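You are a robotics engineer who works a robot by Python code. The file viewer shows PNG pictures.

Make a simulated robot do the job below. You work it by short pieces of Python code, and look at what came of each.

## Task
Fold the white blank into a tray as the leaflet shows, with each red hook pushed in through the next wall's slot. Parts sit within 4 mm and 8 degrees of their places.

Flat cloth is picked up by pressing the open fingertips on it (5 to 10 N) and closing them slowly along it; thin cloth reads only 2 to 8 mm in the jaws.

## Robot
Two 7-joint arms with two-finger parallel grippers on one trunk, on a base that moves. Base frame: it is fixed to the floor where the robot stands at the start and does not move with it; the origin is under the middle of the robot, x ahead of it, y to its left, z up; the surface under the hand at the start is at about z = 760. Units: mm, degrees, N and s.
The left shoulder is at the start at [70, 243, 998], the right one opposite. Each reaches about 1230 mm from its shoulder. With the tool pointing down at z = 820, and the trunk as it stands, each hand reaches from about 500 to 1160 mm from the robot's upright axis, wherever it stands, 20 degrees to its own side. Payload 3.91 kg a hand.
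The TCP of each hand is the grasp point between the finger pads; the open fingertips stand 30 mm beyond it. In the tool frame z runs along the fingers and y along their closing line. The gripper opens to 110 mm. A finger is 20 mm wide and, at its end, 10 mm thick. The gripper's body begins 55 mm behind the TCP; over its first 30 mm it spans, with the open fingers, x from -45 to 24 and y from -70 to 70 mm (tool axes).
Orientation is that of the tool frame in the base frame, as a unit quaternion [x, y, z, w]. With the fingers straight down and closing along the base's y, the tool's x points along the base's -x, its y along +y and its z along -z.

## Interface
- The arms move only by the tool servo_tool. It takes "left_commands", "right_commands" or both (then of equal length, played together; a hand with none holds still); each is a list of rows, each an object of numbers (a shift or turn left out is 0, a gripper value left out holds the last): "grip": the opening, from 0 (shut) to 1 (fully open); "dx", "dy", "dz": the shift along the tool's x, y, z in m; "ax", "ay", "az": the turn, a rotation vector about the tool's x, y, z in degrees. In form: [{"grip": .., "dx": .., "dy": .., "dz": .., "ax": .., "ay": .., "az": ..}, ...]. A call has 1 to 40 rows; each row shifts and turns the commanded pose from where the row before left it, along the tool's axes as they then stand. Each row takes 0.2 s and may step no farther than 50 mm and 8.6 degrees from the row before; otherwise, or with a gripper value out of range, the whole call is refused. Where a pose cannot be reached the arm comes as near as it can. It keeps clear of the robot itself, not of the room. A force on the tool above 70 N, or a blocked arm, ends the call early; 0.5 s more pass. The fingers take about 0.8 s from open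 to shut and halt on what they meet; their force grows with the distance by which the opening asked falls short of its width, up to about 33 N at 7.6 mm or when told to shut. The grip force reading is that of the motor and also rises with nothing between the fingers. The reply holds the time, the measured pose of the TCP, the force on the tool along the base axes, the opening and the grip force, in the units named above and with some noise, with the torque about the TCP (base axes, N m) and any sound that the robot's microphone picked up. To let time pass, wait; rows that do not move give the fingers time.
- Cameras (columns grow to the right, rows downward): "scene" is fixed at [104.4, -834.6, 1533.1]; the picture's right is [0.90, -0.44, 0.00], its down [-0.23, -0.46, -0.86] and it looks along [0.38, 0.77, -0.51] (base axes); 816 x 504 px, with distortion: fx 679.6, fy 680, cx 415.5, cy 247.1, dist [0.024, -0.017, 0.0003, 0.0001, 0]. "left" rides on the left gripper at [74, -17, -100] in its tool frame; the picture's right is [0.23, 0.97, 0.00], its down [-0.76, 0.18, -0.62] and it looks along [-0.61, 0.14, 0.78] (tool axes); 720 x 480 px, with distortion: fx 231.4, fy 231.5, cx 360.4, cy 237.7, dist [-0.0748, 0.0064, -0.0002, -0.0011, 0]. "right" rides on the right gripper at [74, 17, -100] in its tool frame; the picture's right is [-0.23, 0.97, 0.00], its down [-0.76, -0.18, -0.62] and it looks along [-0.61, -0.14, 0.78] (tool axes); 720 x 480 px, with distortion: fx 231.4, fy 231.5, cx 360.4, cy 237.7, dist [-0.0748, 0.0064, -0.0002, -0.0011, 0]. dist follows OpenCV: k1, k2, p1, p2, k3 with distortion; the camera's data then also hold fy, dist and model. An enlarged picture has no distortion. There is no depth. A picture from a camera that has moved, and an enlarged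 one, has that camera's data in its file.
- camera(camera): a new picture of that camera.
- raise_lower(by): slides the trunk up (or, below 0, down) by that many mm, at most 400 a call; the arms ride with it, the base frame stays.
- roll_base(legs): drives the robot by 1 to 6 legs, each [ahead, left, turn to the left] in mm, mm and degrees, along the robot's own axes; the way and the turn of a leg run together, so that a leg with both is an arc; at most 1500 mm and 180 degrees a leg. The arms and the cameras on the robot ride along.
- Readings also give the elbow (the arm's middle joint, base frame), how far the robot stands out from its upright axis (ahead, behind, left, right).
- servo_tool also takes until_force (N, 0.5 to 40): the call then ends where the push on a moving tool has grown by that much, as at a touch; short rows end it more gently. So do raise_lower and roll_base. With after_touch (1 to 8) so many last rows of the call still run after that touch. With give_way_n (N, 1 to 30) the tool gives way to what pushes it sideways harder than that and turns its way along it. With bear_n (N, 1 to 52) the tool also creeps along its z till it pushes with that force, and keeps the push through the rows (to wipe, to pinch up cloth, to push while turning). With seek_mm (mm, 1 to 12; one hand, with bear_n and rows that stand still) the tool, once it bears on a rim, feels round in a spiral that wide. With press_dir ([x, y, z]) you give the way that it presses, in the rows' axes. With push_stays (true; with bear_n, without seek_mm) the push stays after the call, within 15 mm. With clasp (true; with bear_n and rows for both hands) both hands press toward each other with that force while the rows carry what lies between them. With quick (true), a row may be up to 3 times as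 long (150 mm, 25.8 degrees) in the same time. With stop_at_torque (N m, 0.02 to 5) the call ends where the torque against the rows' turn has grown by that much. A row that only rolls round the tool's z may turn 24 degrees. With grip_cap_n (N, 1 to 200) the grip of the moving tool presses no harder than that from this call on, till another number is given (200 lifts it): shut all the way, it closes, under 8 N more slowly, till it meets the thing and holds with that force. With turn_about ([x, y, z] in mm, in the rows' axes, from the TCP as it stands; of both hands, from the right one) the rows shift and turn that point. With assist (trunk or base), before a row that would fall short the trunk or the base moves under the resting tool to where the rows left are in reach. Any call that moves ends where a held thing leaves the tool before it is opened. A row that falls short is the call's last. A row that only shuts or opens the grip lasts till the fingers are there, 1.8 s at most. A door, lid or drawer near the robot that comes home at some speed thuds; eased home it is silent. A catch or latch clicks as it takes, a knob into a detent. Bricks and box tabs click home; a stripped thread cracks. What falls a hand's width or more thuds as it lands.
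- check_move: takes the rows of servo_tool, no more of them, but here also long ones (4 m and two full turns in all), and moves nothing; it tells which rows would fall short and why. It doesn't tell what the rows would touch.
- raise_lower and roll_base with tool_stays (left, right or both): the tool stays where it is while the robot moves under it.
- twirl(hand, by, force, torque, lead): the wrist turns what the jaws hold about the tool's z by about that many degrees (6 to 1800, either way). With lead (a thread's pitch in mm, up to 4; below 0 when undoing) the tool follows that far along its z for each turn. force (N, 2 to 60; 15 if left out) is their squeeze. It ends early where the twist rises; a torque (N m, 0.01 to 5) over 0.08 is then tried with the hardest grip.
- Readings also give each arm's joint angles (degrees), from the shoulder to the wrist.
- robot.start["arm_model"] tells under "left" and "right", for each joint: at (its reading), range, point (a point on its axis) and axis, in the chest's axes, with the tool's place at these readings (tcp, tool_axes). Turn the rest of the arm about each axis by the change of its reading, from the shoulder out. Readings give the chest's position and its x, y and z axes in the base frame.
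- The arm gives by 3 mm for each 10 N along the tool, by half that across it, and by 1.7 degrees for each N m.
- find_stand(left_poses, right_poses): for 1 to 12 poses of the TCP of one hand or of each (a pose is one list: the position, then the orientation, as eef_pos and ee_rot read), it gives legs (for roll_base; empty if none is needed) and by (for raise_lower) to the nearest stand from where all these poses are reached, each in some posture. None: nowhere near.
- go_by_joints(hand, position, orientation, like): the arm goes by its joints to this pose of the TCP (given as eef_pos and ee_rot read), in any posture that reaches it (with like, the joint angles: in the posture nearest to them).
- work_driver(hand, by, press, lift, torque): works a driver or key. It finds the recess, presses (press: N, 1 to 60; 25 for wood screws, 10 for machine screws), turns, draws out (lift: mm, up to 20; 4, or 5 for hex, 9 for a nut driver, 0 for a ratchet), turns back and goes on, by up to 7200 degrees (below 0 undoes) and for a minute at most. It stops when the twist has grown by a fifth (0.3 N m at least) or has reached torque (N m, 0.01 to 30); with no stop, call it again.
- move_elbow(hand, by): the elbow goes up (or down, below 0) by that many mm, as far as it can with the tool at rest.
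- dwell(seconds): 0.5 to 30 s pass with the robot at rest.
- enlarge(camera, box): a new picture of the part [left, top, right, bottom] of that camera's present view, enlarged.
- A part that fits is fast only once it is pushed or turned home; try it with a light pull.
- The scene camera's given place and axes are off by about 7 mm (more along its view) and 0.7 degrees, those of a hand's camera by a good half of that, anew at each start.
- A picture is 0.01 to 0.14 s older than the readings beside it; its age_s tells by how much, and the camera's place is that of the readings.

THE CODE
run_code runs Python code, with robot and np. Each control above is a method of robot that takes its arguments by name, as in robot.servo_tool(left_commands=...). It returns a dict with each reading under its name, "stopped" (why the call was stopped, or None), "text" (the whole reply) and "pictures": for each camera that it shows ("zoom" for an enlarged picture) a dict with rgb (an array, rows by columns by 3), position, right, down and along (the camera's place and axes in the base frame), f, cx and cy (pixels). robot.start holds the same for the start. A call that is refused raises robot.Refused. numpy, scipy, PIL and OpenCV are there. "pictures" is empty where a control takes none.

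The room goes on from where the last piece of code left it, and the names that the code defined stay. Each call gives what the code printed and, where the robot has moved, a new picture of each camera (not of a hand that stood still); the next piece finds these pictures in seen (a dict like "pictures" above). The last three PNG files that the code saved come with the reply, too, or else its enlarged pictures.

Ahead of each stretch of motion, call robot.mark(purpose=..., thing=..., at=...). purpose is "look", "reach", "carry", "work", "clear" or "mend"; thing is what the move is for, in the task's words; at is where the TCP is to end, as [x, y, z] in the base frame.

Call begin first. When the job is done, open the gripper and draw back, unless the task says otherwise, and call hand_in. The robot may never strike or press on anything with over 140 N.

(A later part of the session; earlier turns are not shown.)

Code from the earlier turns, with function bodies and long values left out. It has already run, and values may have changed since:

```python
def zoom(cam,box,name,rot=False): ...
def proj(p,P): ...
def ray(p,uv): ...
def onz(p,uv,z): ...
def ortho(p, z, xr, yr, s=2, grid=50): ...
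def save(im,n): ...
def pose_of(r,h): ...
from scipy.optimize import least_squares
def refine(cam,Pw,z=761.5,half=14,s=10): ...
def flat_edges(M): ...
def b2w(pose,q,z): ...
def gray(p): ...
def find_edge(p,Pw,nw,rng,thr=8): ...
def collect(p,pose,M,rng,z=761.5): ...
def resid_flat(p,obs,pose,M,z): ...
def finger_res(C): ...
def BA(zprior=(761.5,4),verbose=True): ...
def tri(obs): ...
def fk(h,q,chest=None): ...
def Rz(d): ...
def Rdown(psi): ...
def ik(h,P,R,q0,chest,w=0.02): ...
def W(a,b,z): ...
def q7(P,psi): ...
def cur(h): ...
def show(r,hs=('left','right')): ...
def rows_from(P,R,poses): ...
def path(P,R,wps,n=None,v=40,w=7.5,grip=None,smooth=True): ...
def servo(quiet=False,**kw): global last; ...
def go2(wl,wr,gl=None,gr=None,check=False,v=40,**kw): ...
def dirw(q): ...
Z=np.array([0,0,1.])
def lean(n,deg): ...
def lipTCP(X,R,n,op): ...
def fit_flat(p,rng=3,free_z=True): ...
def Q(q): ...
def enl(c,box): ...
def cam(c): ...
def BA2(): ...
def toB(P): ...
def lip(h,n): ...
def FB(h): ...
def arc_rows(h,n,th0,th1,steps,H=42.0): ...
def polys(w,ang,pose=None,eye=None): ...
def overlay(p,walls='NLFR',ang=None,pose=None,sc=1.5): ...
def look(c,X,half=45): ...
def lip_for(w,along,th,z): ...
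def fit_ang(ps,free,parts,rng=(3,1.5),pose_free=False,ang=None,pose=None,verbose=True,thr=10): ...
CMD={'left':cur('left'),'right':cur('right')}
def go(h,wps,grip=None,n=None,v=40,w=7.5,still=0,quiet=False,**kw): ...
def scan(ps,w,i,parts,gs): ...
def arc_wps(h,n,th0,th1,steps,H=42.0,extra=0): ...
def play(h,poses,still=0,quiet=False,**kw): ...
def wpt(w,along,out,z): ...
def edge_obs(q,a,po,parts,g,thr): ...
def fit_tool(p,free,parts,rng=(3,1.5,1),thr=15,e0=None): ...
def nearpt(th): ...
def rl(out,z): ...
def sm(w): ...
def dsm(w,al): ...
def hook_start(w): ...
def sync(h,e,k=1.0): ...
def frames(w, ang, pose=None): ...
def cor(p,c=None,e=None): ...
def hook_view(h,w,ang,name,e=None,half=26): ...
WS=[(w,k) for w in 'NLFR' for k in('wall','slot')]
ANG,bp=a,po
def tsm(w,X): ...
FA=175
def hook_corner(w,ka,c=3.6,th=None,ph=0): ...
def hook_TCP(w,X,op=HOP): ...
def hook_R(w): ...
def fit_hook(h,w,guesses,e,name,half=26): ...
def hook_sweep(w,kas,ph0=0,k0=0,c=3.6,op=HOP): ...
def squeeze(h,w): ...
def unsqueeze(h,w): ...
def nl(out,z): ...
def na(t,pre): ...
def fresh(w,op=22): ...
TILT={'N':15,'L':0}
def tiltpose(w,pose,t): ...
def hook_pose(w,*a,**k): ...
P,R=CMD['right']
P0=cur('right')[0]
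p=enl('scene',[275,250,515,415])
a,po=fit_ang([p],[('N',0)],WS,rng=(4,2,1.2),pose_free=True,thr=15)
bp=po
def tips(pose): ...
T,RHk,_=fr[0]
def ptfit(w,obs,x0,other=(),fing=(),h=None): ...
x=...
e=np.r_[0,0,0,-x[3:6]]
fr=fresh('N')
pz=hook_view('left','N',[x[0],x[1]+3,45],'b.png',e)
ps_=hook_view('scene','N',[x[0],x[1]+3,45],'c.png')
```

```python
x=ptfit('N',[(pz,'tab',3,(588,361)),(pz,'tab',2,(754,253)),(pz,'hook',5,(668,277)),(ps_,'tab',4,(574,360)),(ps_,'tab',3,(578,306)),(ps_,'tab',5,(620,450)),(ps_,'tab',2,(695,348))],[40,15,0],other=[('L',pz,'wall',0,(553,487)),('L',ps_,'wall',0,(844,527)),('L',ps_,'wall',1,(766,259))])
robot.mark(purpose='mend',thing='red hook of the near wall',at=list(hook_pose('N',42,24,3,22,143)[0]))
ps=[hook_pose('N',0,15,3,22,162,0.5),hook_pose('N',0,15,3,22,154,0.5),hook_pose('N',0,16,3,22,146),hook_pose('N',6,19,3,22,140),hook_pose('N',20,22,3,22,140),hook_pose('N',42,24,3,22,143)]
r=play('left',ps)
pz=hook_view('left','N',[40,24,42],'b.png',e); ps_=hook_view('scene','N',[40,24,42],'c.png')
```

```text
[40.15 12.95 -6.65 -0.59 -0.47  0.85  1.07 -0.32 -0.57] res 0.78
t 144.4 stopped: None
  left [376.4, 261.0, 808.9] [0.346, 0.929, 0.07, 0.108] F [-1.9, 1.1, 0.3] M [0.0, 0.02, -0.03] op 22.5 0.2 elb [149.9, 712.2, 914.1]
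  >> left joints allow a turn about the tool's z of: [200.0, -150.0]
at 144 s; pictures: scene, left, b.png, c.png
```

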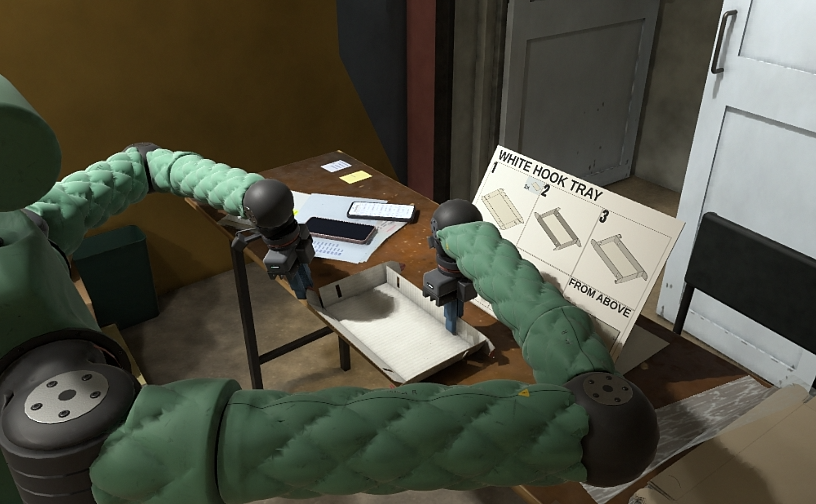

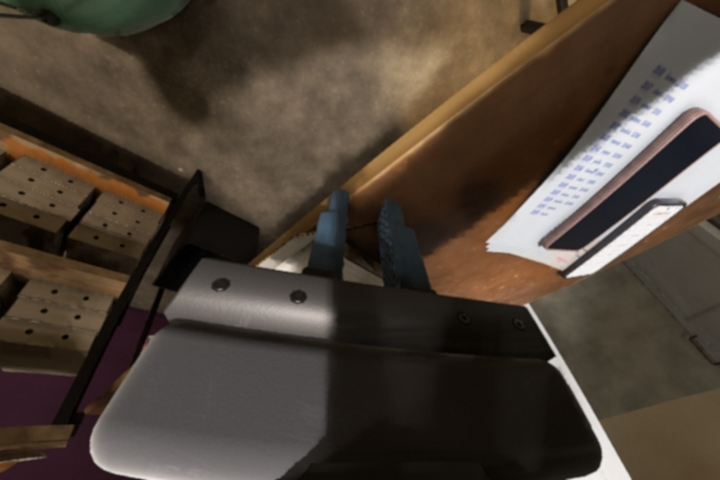

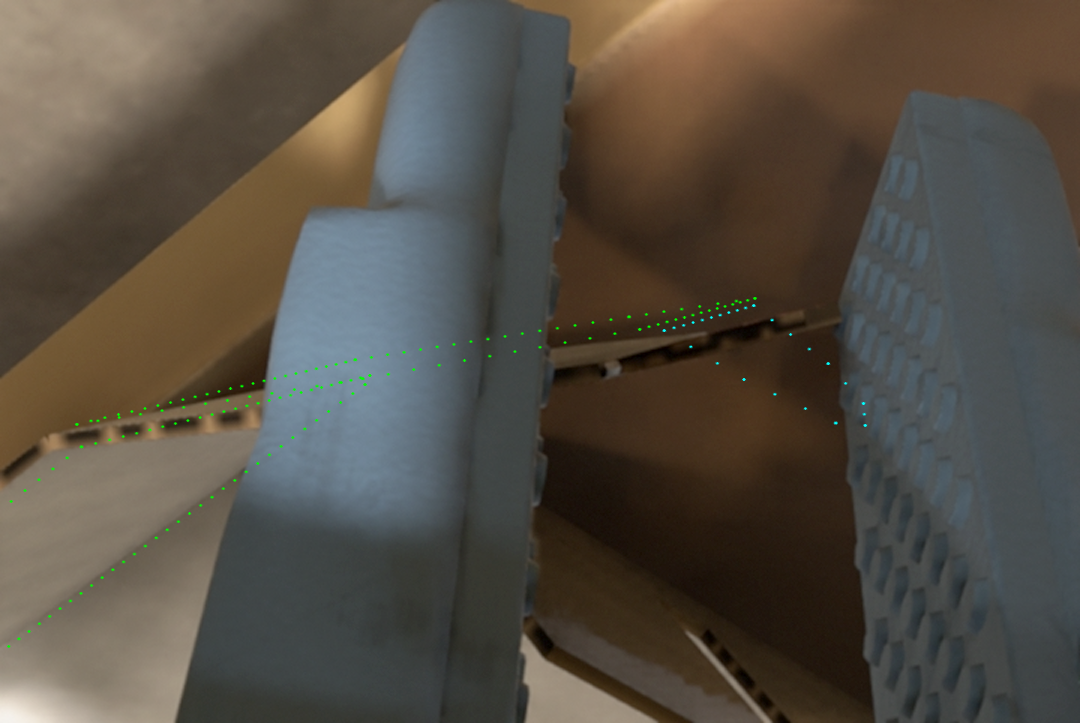

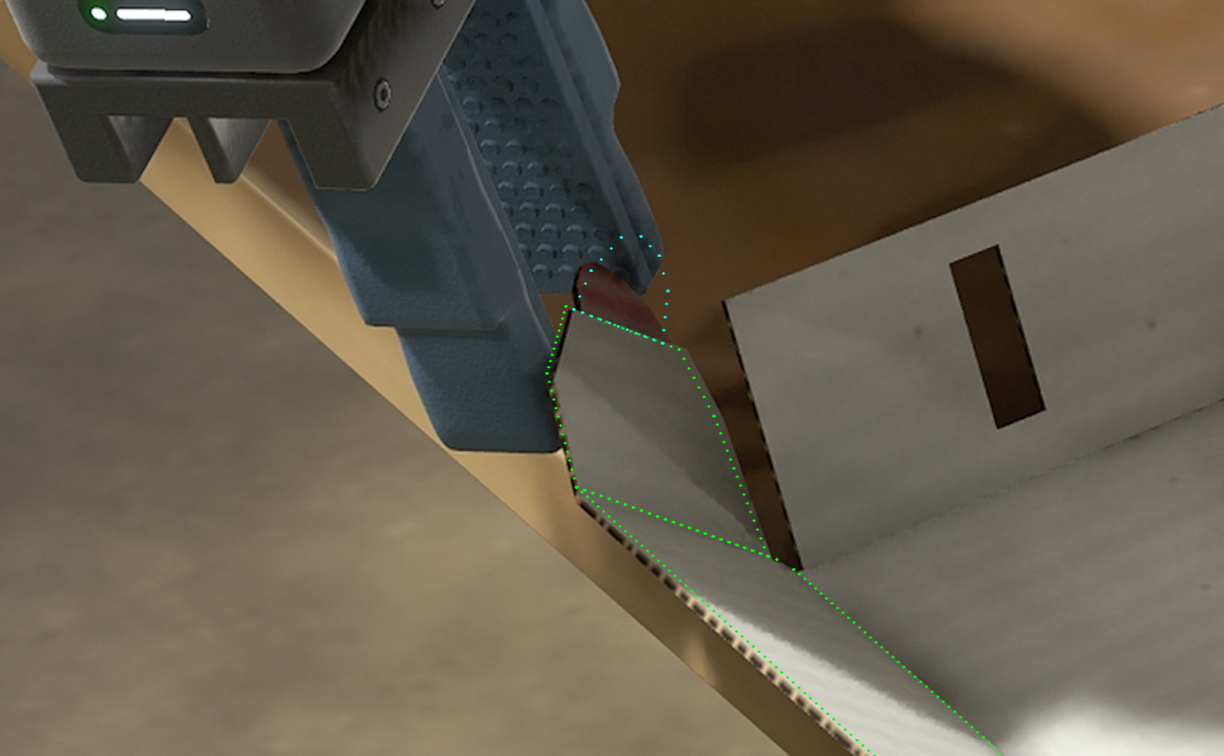

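```python
def hp(w,ph,ka,fa,op=22,back=0,rad=0):
    global FA
    th=ANG[w][0]+TILT[w]
    Lh,u,fw,ft,(O3,d3,m3)=frames(w,[th,ph,ka])
    X=O3+u*np.interp(ph+ka,[60,95,135],[25,20.3,18.5])+d3*(np.interp(ph+ka,[60,135],[9.8,8.8])+rad)-m3*(0.8+back)
    X[2]=(O3+u*20.3+d3*10)[2]
    FA=fa; out=(hook_TCP(w,X,op),hook_R(w),op); FA=175
    return tiltpose(w,out,TILT[w])
ANG['N']=[40,12,0]
ps=[hp('N',26,0,138,rad=7),hp('N',16,0,132,back=2,rad=7),hp('N',12,0,127,back=4,rad=2)]
for f in ps: print(tips(f)[:,[0,2]].T.round(1))
r=play('left',ps)
pz=hook_view('left','N',ANG['N'],'b.png'); ps_=hook_view('scene','N',ANG['N'],'c.png')
```

```text
[[ -76.4  -89.3  -69.2  -82.1  -92.2 -105.1  -99.3 -112.3]
 [  20.4   16.9   22.3   18.9   16.2   12.7   14.3   10.8]]
[[ -83.9  -98.2  -77.4  -91.8  -98.1 -112.5 -104.6 -118.9]
 [  13.7    9.9   15.4   11.6    9.9    6.     8.2    4.3]]
[[ -88.8 -104.2  -83.   -98.4 -101.6 -117.  -107.4 -122.8]
 [  10.5    6.3   12.     7.9    7.     2.9    5.5    1.3]]
t 145.3 stopped: None
  left [361.8, 263.2, 794.9] [0.214, 0.968, 0.054, 0.117] F [0.2, 0.0, -0.7] M [0.01, -0.03, 0.04] op 22.1 0.0 elb [136.6, 714.7, 901.1]
  >> left joints allow a turn about the tool's z of: [220.0, -130.0]
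at 145 s; pictures: scene, left, b.png, c.png
```

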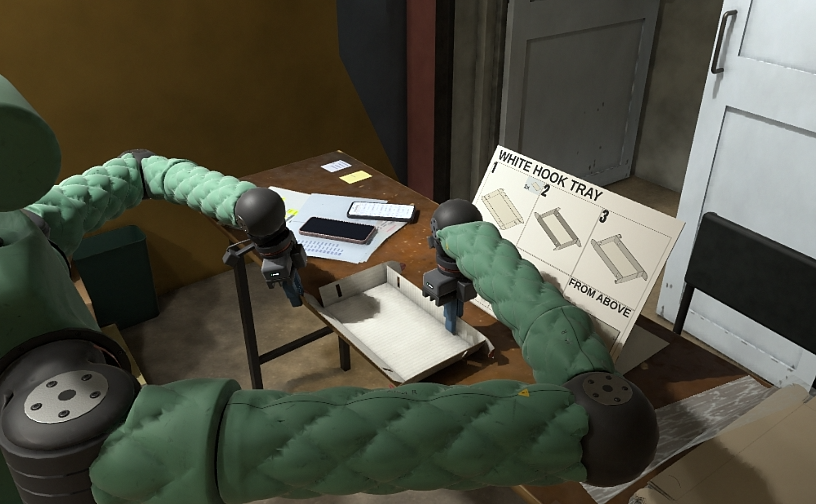

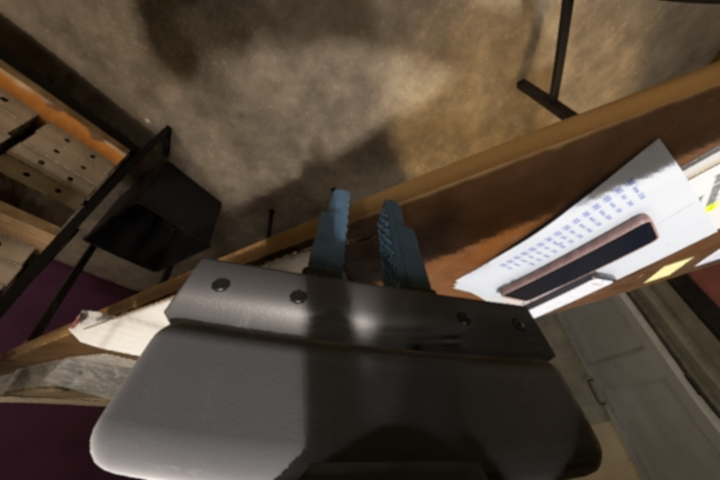

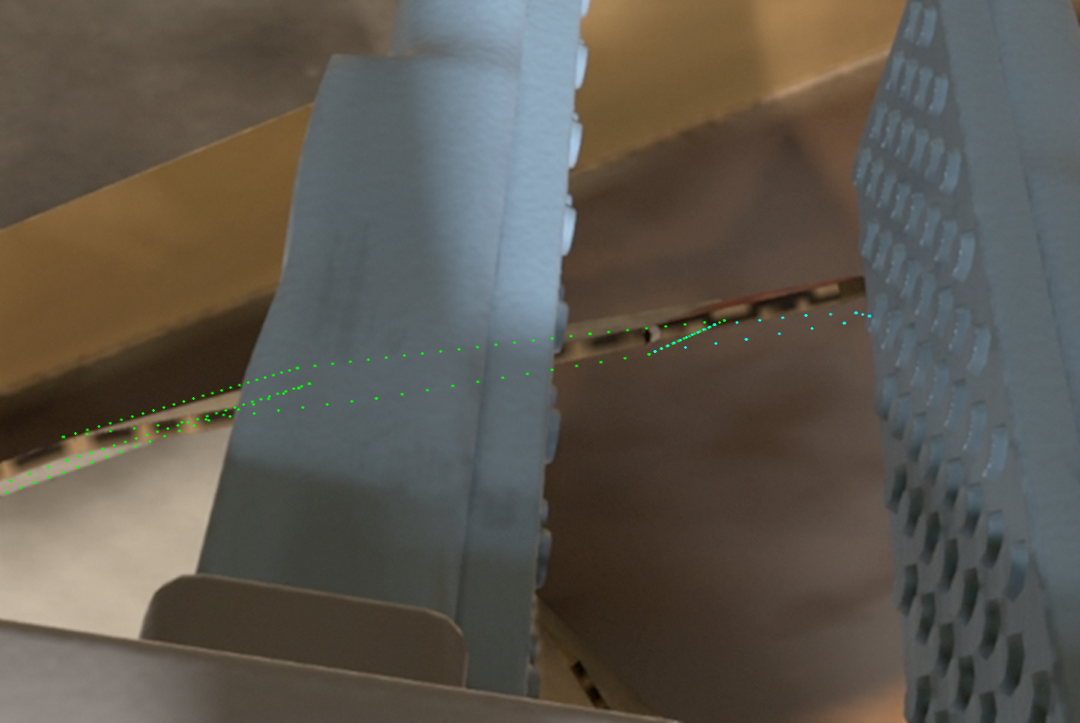

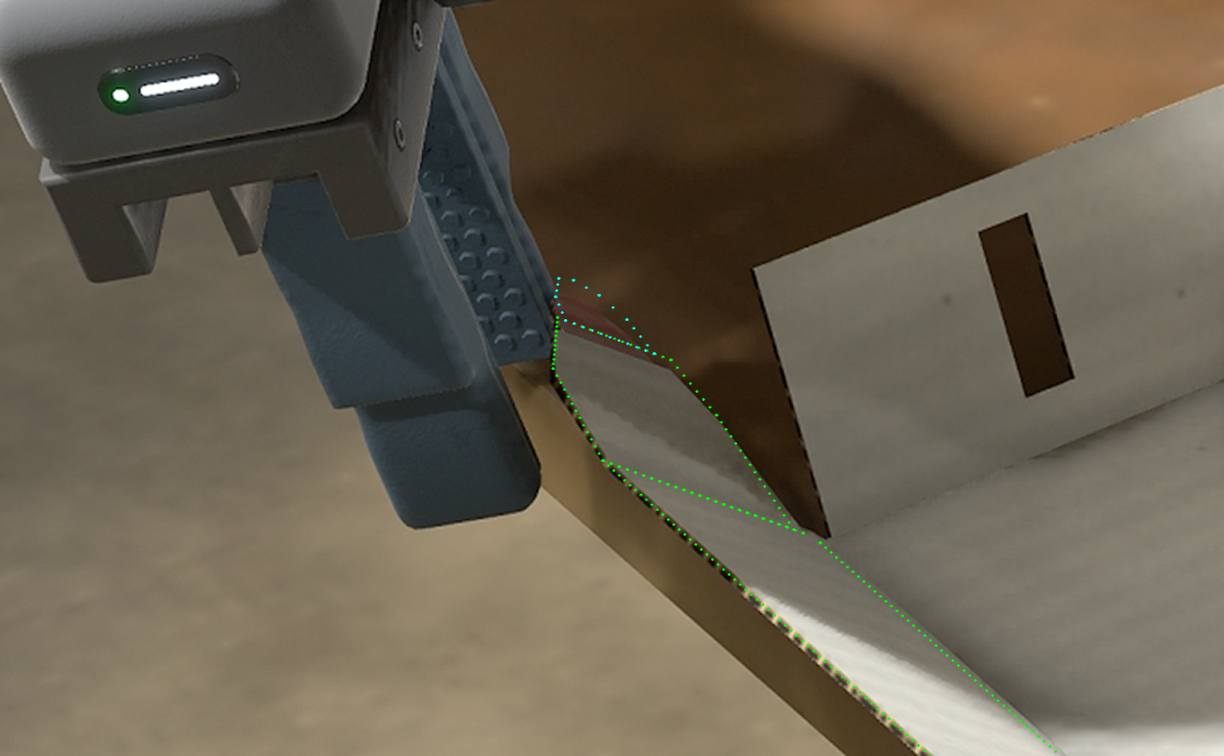

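```python
x=ptfit('N',[(pz,'tab',3,(648,334)),(pz,'hook',5,(755,312)),(pz,'hook',4,(838,289)),(ps_,'tab',4,(552,382)),(ps_,'tab',3,(559,329)),(ps_,'tab',5,(604,463)),(ps_,'tab',2,(672,366))],[40,10,-5],other=[('L',pz,'wall',0,(537,603)),('L',ps_,'wall',0,(829,538)),('L',ps_,'wall',1,(752,268))],fing=[(ps_,(-10,11.5,30),(550,360))],h='left')
e=np.r_[0,0,0,-x[3:6]]; print(cur('left')[0]+e[3:]-CMD['left'][0]); sync('left',e,0.7)
r=play('left',[hp('N',10,-4,127,back=1.5,rad=-0.5),hp('N',20,0,132,rad=-0.5),hp('N',32,8,140,rad=-0.5),hp('N',40,18,148,rad=-0.5),hp('N',40,38,155,rad=-0.5)])
pz=hook_view('left','N',[40,40,38],'b.png',e); ps_=hook_view('scene','N',[40,40,38],'c.png')
```

```text
[ 32.37   3.56 -38.78  10.08   5.15   7.85   5.04   3.1    2.4 ] res 9.71
[-8.92 -3.07 -8.6 ]
t 146.7 stopped: None
  left [387.8, 260.4, 819.5] [0.443, 0.887, 0.078, 0.103] F [0.9, -0.4, -0.6] M [0.0, -0.01, -0.01] op 22.1 0.0 elb [156.2, 707.3, 918.1]
  >> left joints allow a turn about the tool's z of: [190.0, -160.0]
at 147 s; pictures: scene, left, b.png, c.png
```

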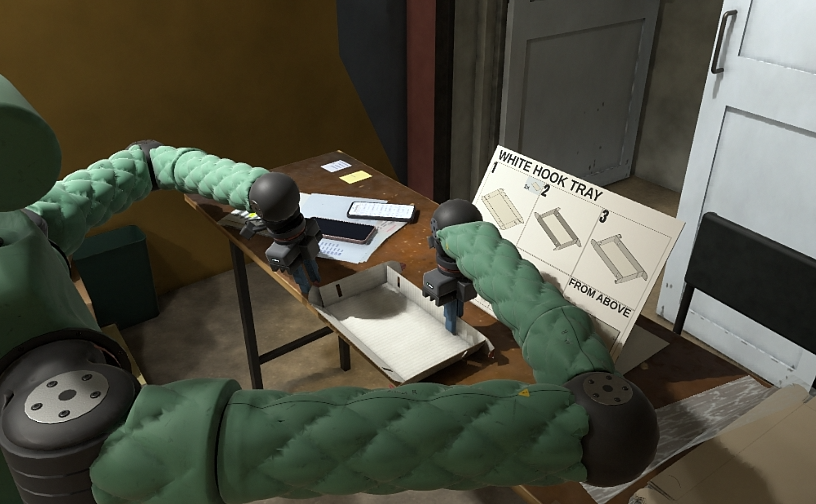

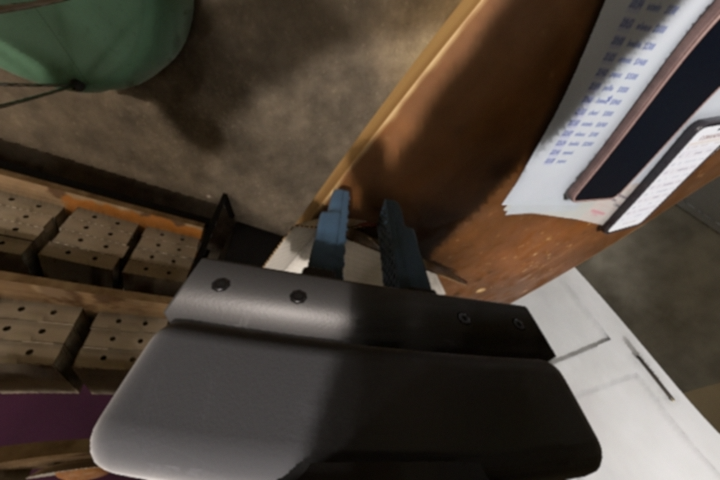

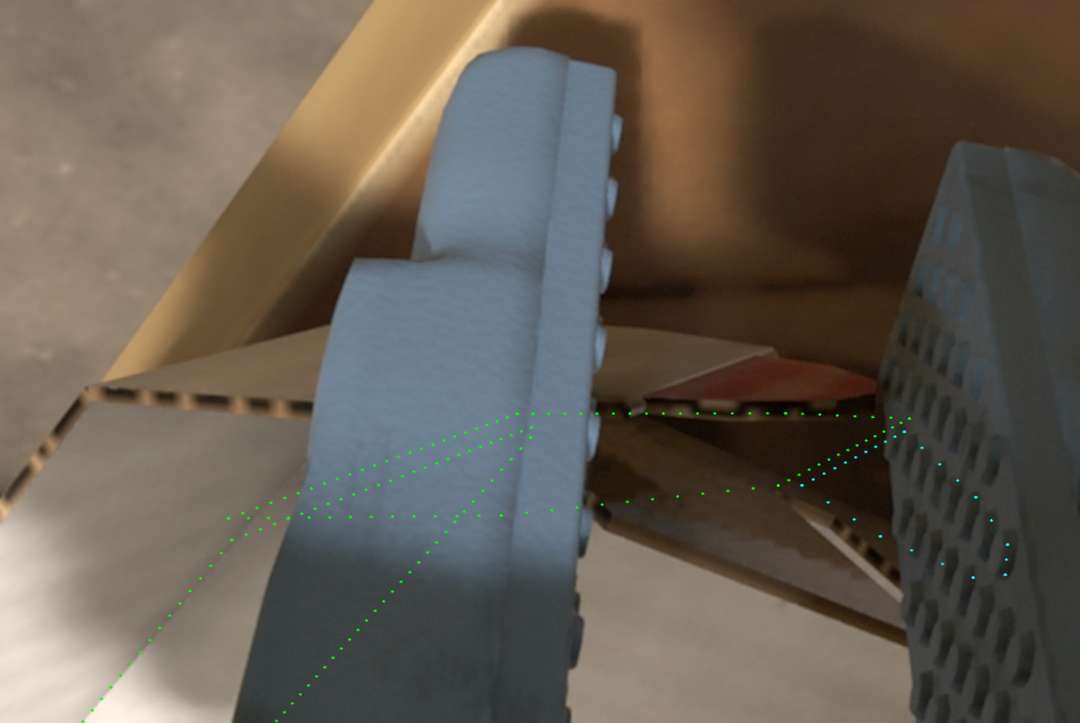

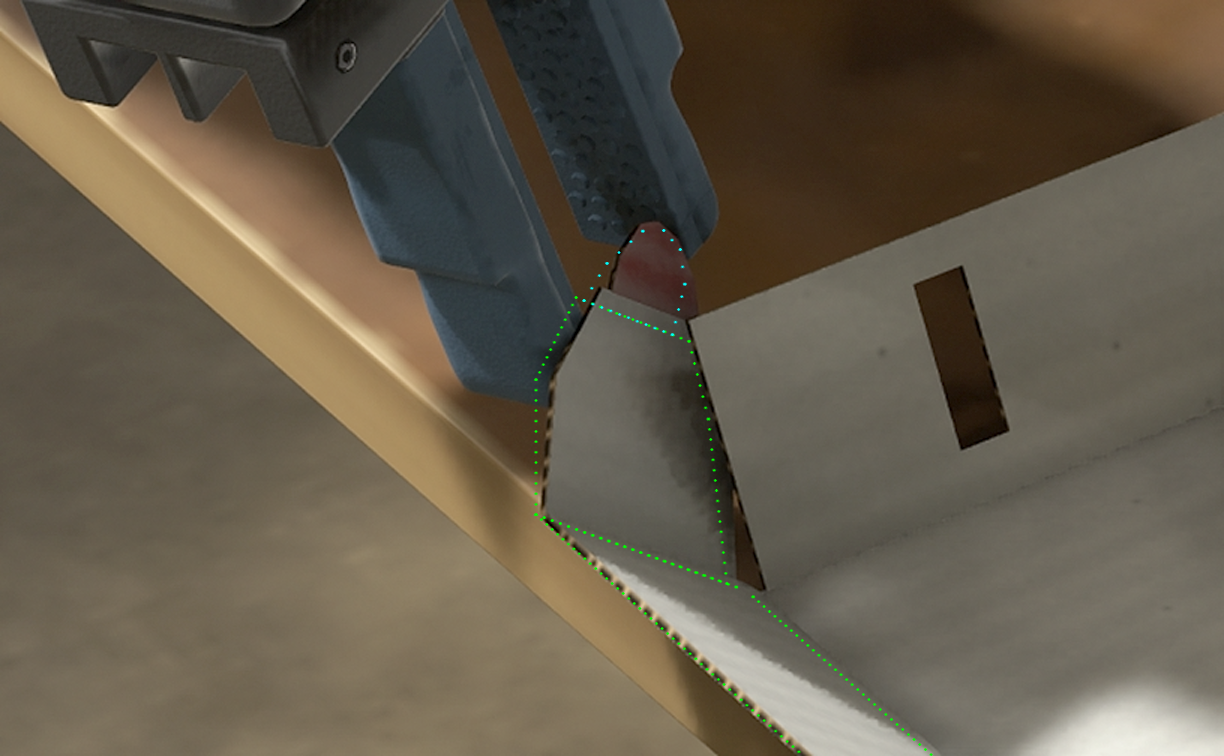

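```python
CMD['left']=(CMD['left'][0]+0.7*np.array([8.92,3.07,8.6]),CMD['left'][1]); print(cur('left')[0]-CMD['left'][0])
pz['e']=None
x=ptfit('N',[(pz,'tab',3,(633,411)),(pz,'tab',5,(92,394)),(pz,'tab',2,(773,352)),(pz,'hook',5,(745,408)),(pz,'hook',4,(838,407)),(ps_,'tab',4,(555,378)),(ps_,'tab',3,(599,289)),(ps_,'tab',5,(543,515)),(ps_,'hook',4,(641,224)),(ps_,'hook',3,(658,221))],[40,48,5],other=[('L',pz,'wall',1,(606,517)),('L',ps_,'wall',0,(765,591)),('L',ps_,'wall',1,(686,320))],fing=[(ps_,(10,11.5,30),(584,239))],h='left')
e=np.r_[0,0,0,-x[3:6]]
P,R=cur('left'); PP=polys('N',x[:3])
for nm in ('tab','hook'): print(nm,((PP[nm]-P-e[3:])@R).round(1).tolist())
```

```text
[-1.1   2.8  -2.42]
[40.51 45.94  2.32 -0.32  2.52 -1.83  1.21 -0.26 -0.35] res 0.61
tab [[-29.9, -24.3, 57.3], [-19.7, -3.1, 45.6], [-14.5, 5.2, 38.3], [-9.1, -6.6, 19.5], [-13.1, -24.9, 18.5], [-21.0, -44.1, 26.0]]
hook [[-13.7, 3.5, 35.5], [-10.7, 9.0, 31.1], [-8.5, 11.0, 26.5], [-6.9, 10.2, 22.2], [-6.4, 7.3, 19.8], [-7.7, 0.1, 19.2], [-9.5, -5.8, 20.8]]
at 147 s; pictures: none, as the robot has not moved
```

```python
def samples(P,n=12):
    out=[A+f*(B-A) for A,B in zip(P,np.roll(P,-1,0)) for f in np.linspace(0,1,max(n,int(np.linalg.norm(B-A))),endpoint=False)]
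    out=np.array(out); c=P.mean(0)
    return np.vstack([out]+[c+(out-c)*k for k in (.85,.7,.55,.4,.2)])
def clear(pose,w,ang,parts=('wall','tab','hook')):
    P,R,op=pose; res={}
    for sg in (1,-1):
        for nm in parts:
            X=(samples(polys(w,ang)[nm])-P)@R
            th=np.where(X[:,2]>0,10,14)
            d=np.stack([abs(X[:,0])-10,abs(sg*X[:,1]-op/2-th/2)-th/2,X[:,2]-30],1)
            res[('+' if sg>0 else '-')+nm]=round(float((np.linalg.norm(np.maximum(d,0),axis=1)+np.minimum(d.max(1),0)).min()-0.8),1)
    return res
SW=[(18,0,128),(30,6,138),(40,16,146),(42,35,152),(36,60,158),(24,90,165),(14,110,171),(8,127,175)]
for ph,ka,fa in SW: print(ph,ka,clear(hp('N',ph,ka,fa,op=50,rad=-.5),'N',[40,ph,ka]),clear(hp('N',ph,ka,fa,op=50),'L',ANG['L'],('wall',)))
ps=[hp('N',36,0,148,op=30,back=1,rad=8),hp('N',26,0,140,op=42,back=3,rad=7),hp('N',18,0,133,op=50,back=4,rad=4),hp('N',16,0,128,op=50,back=4,rad=0)]
r=play('left',ps)
ANG['N']=[40,18,0]
pz=hook_view('left','N',ANG['N'],'b.png'); ps_=hook_view('scene','N',ANG['N'],'c.png')
```

```text
18 0 {'+wall': 45.3, '+tab': 8.3, '+hook': -0.9, '-wall': 10.7, '-tab': 10.2, '-hook': 39.6} {'+wall': 33.3, '-wall': 37.4}
30 6 {'+wall': 43.9, '+tab': 7.3, '+hook': -0.5, '-wall': 10.4, '-tab': 9.7, '-hook': 39.2} {'+wall': 26.6, '-wall': 36.9}
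40 16 {'+wall': 42.6, '+tab': 5.2, '+hook': -0.3, '-wall': 8.7, '-tab': 8.0, '-hook': 39.0} {'+wall': 20.0, '-wall': 35.5}
42 35 {'+wall': 41.9, '+tab': 3.2, '+hook': -0.3, '-wall': 8.9, '-tab': 7.9, '-hook': 38.4} {'+wall': 16.1, '-wall': 35.1}
36 60 {'+wall': 40.6, '+tab': 3.3, '+hook': -0.5, '-wall': 14.1, '-tab': 12.4, '-hook': 37.8} {'+wall': 15.5, '-wall': 38.0}
24 90 {'+wall': 37.6, '+tab': 2.8, '+hook': -1.4, '-wall': 24.2, '-tab': 20.7, '-hook': 38.1} {'+wall': 16.7, '-wall': 46.2}
14 110 {'+wall': 35.3, '+tab': 2.6, '+hook': -1.8, '-wall': 32.8, '-tab': 26.4, '-hook': 38.1} {'+wall': 18.3, '-wall': 53.9}
8 127 {'+wall': 33.4, '+tab': 2.0, '+hook': -2.1, '-wall': 37.7, '-tab': 29.2, '-hook': 38.4} {'+wall': 17.6, '-wall': 58.6}
t 147.8 stopped: None
  left [355.5, 246.4, 793.5] [0.222, 0.967, 0.052, 0.116] F [0.9, 0.6, 1.3] M [0.03, 0.0, 0.01] op 50.0 0.2 elb [152.2, 702.6, 888.9]
  >> left joints allow a turn about the tool's z of: [220.0, -130.0]
at 148 s; pictures: scene, left, b.png, c.png
```

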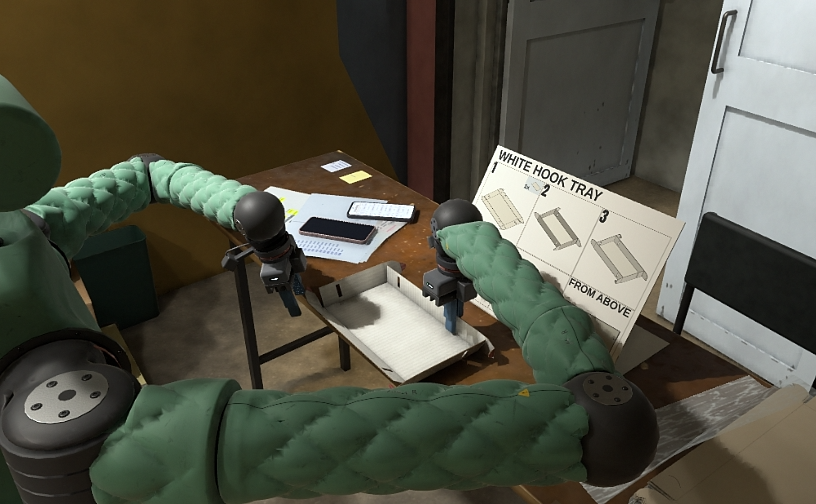

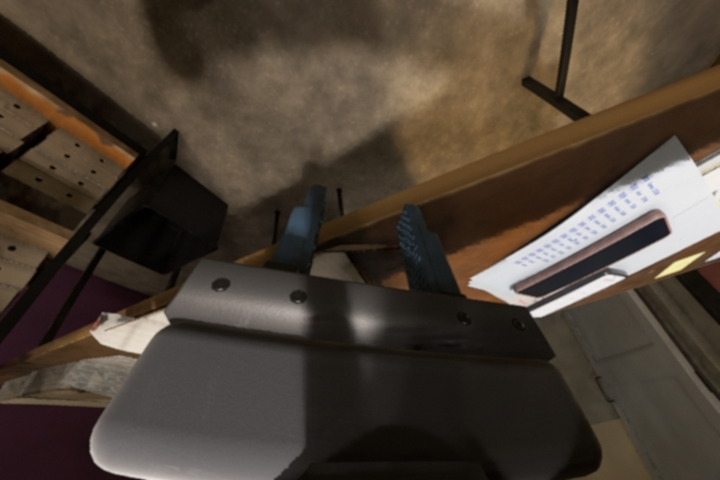

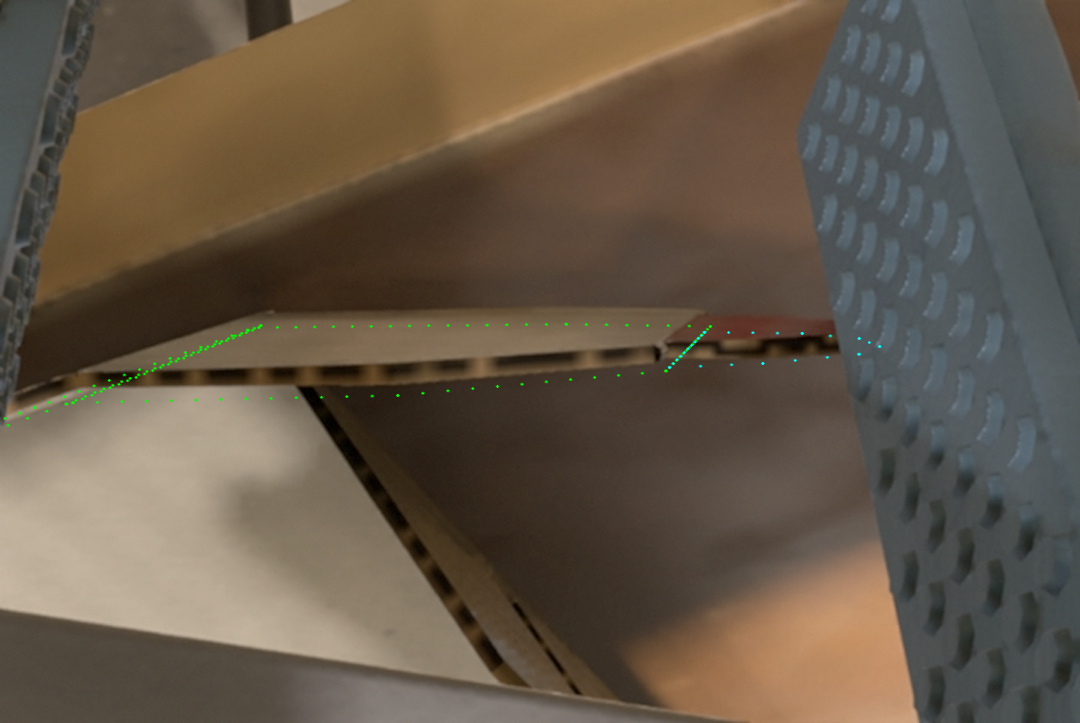

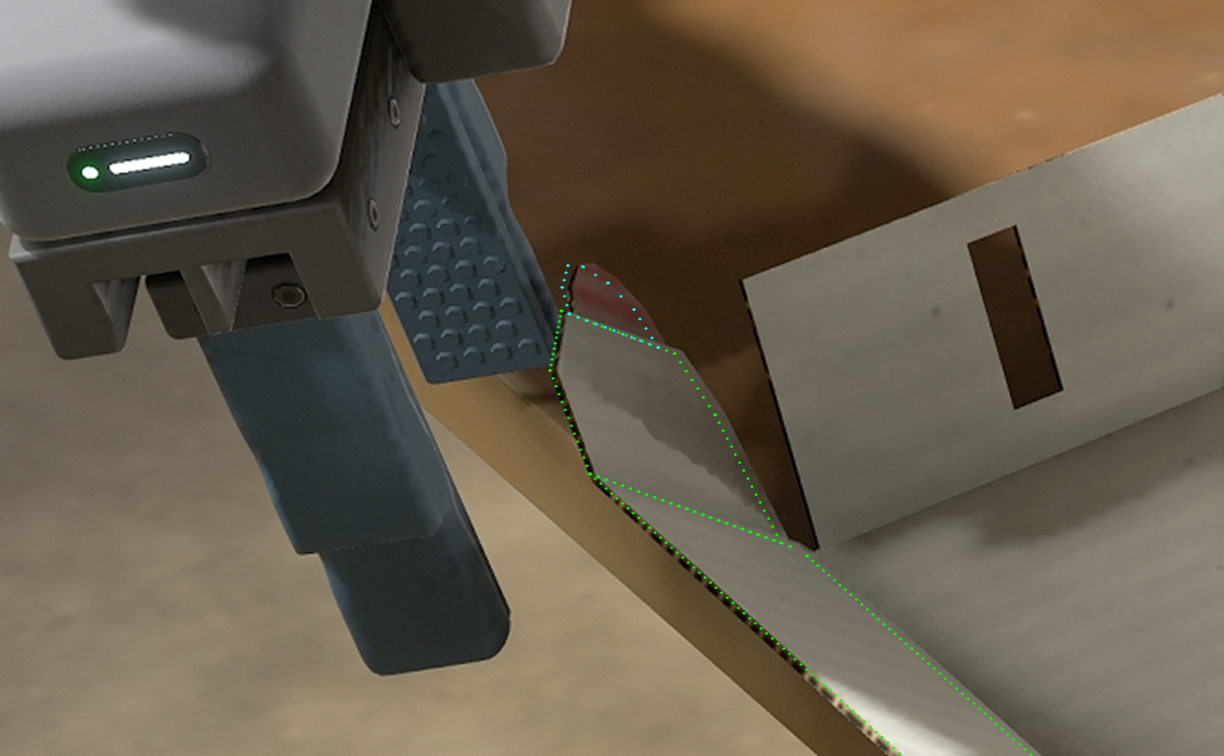

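```python
robot.mark(purpose='work',thing='red hook of the near wall',at=list(hp('N',8,127,175)[0]))
r=play('left',[hp('N',ph,ka,fa,op=50,rad=-.5) for ph,ka,fa in SW[:4]])
pz=hook_view('left','N',[40,42,35],'b.png'); ps_=hook_view('scene','N',[40,42,35],'c.png')
```

```text
Traceback (most recent call last):
  File "code78", line 3, in <module>
    r=play('left',[hp('N',ph,ka,fa,op=50,rad=-.5) for ph,ka,fa in SW[:4]])
  File "code32", line 4, in play
    r=servo(quiet=quiet,**{h+'_commands':rows},**kw)
  File "code15", line 32, in servo
    r=robot.servo_tool(**kw); last=r; LOG.append(r['text'])
Refused: row 2 steps farther than a row can; nothing moved
at 148 s; pictures: scene
```

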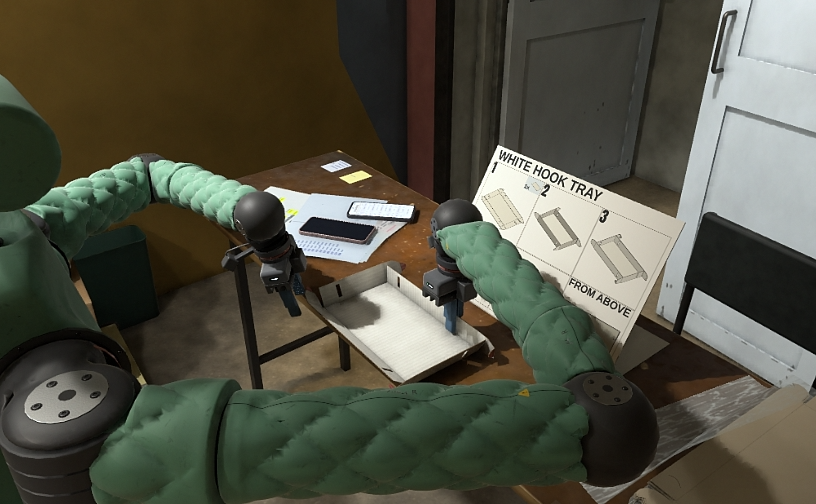

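```python
SW[0]=(18,0,130)
r=play('left',[hp('N',ph,ka,fa,op=50,rad=-.5) for ph,ka,fa in SW[:4]])
pz=hook_view('left','N',[40,42,35],'b.png'); ps_=hook_view('scene','N',[40,42,35],'c.png')
```

```text
t 149.0 stopped: None
  left [372.4, 247.3, 810.3] [0.418, 0.9, 0.076, 0.102] F [-0.2, 0.5, 0.2] M [-0.01, -0.02, 0.01] op 50.0 0.4 elb [164.4, 703.4, 909.1]
  >> left joints allow a turn about the tool's z of: [200.0, -150.0]
at 149 s; pictures: scene, left, b.png, c.png
```

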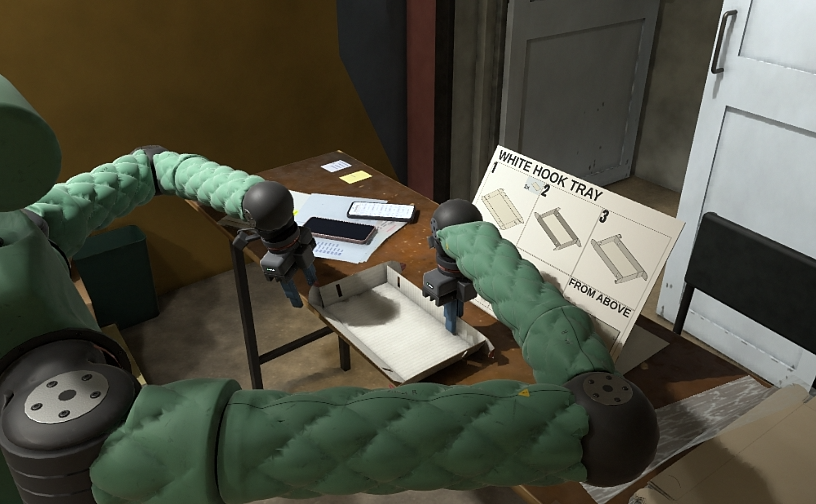

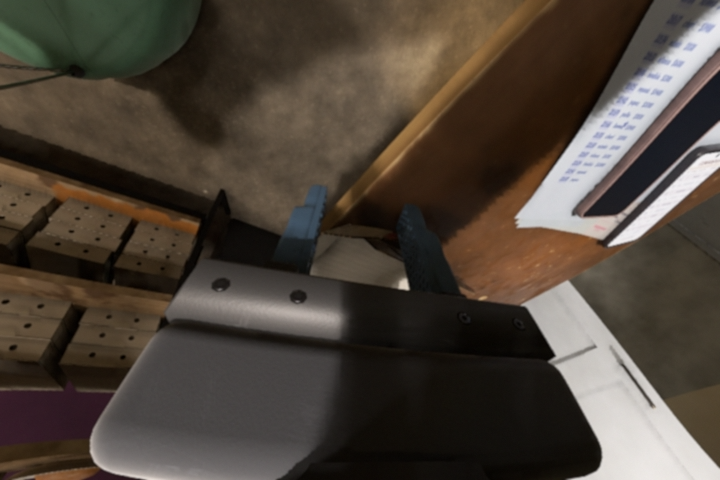

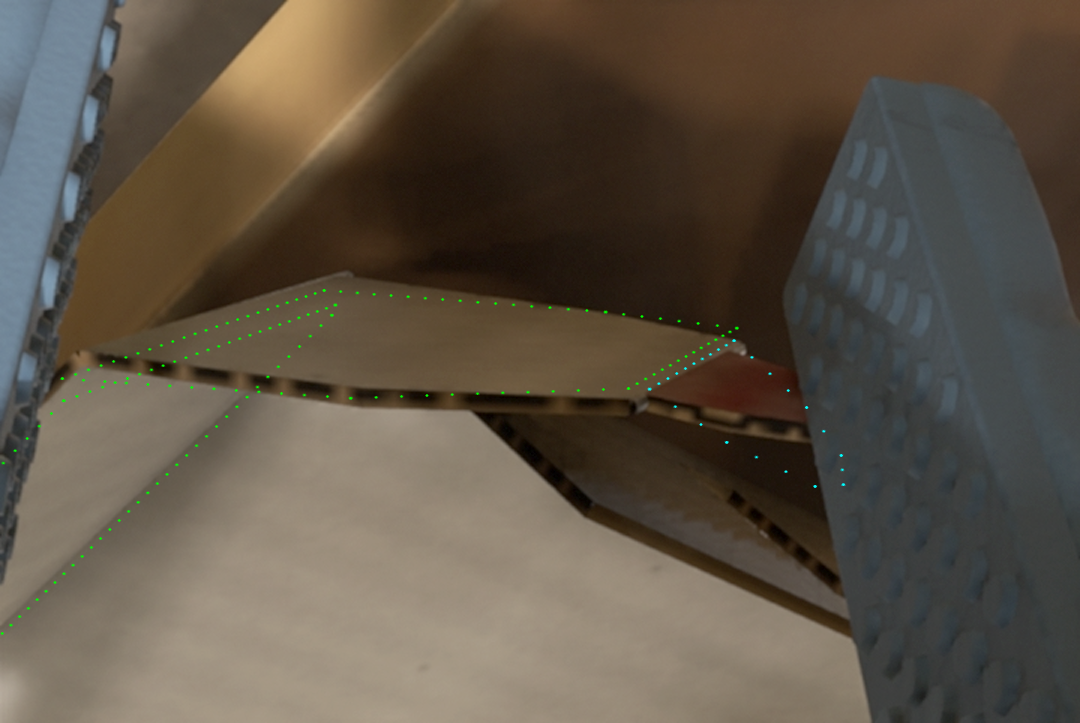

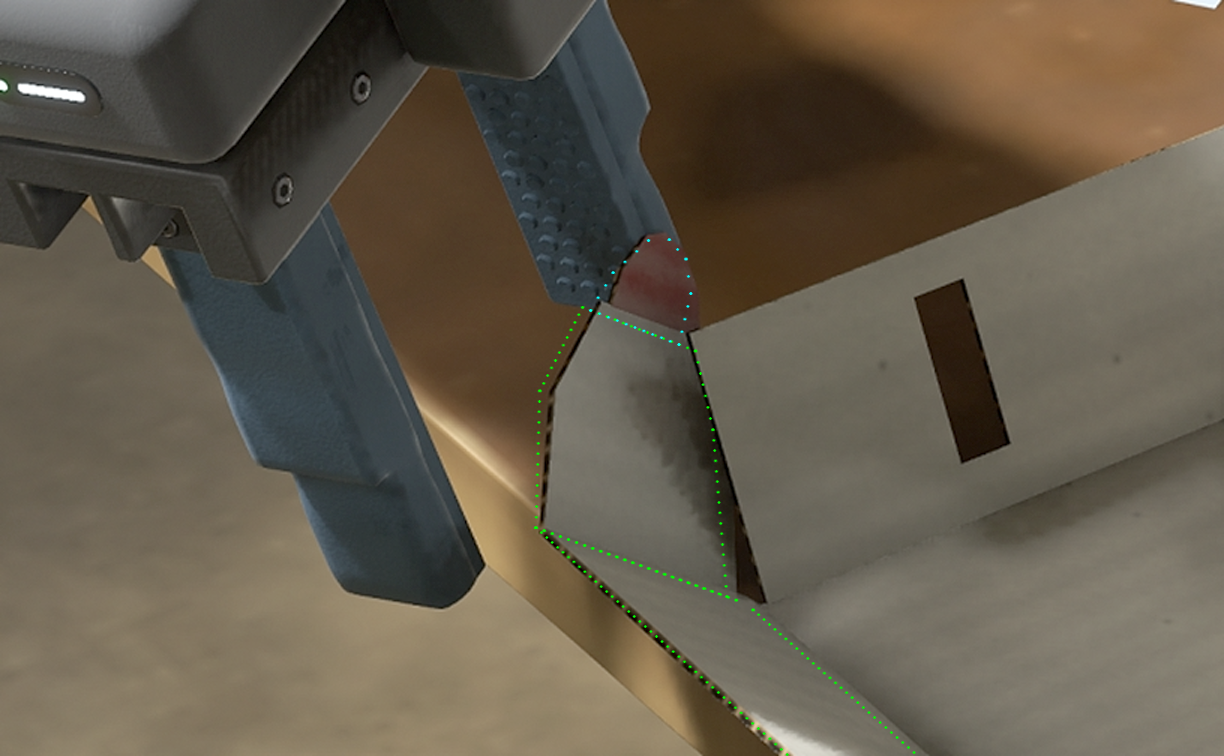

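```python
S2=[(47,18,160),(47,24,168),(46,32,176),(44,43,184),(40,58,190)]
print([(toB(hook_pose('N',k,ph,4.5,50,fa)[0]+hook_pose('N',k,ph,4.5,50,fa)[1]@[-10,25,20])).round(1) for ph,k,fa in S2],toB(CMD['left'][0]+CMD['left'][1]@[-10,25,20]))
r=play('left',[hook_pose('N',k,ph,4.5,50,fa) for ph,k,fa in S2])
pz=hook_view('left','N',[40,40,58],'b.png'); ps_=hook_view('scene','N',[40,40,58],'c.png')
```

```text
[array([-69.9, 173.4,  43.9]), array([-69.6, 172.7,  44.4]), array([-69.6, 172.3,  44.5]), array([-69.9, 171.8,  44.2]), array([-71. , 171.4,  42.8])] [-70.89 173.66  40.97]
t 150.4 stopped: None
  left [372.4, 262.5, 814.0] [0.689, 0.713, 0.106, 0.075] F [1.0, 0.5, 0.1] M [-0.01, 0.01, 0.0] op 50.0 0.4 elb [145.2, 717.6, 931.9]
  >> left joints allow a turn about the tool's z of: [160.0, -190.0]
at 150 s; pictures: scene, left, b.png, c.png
```

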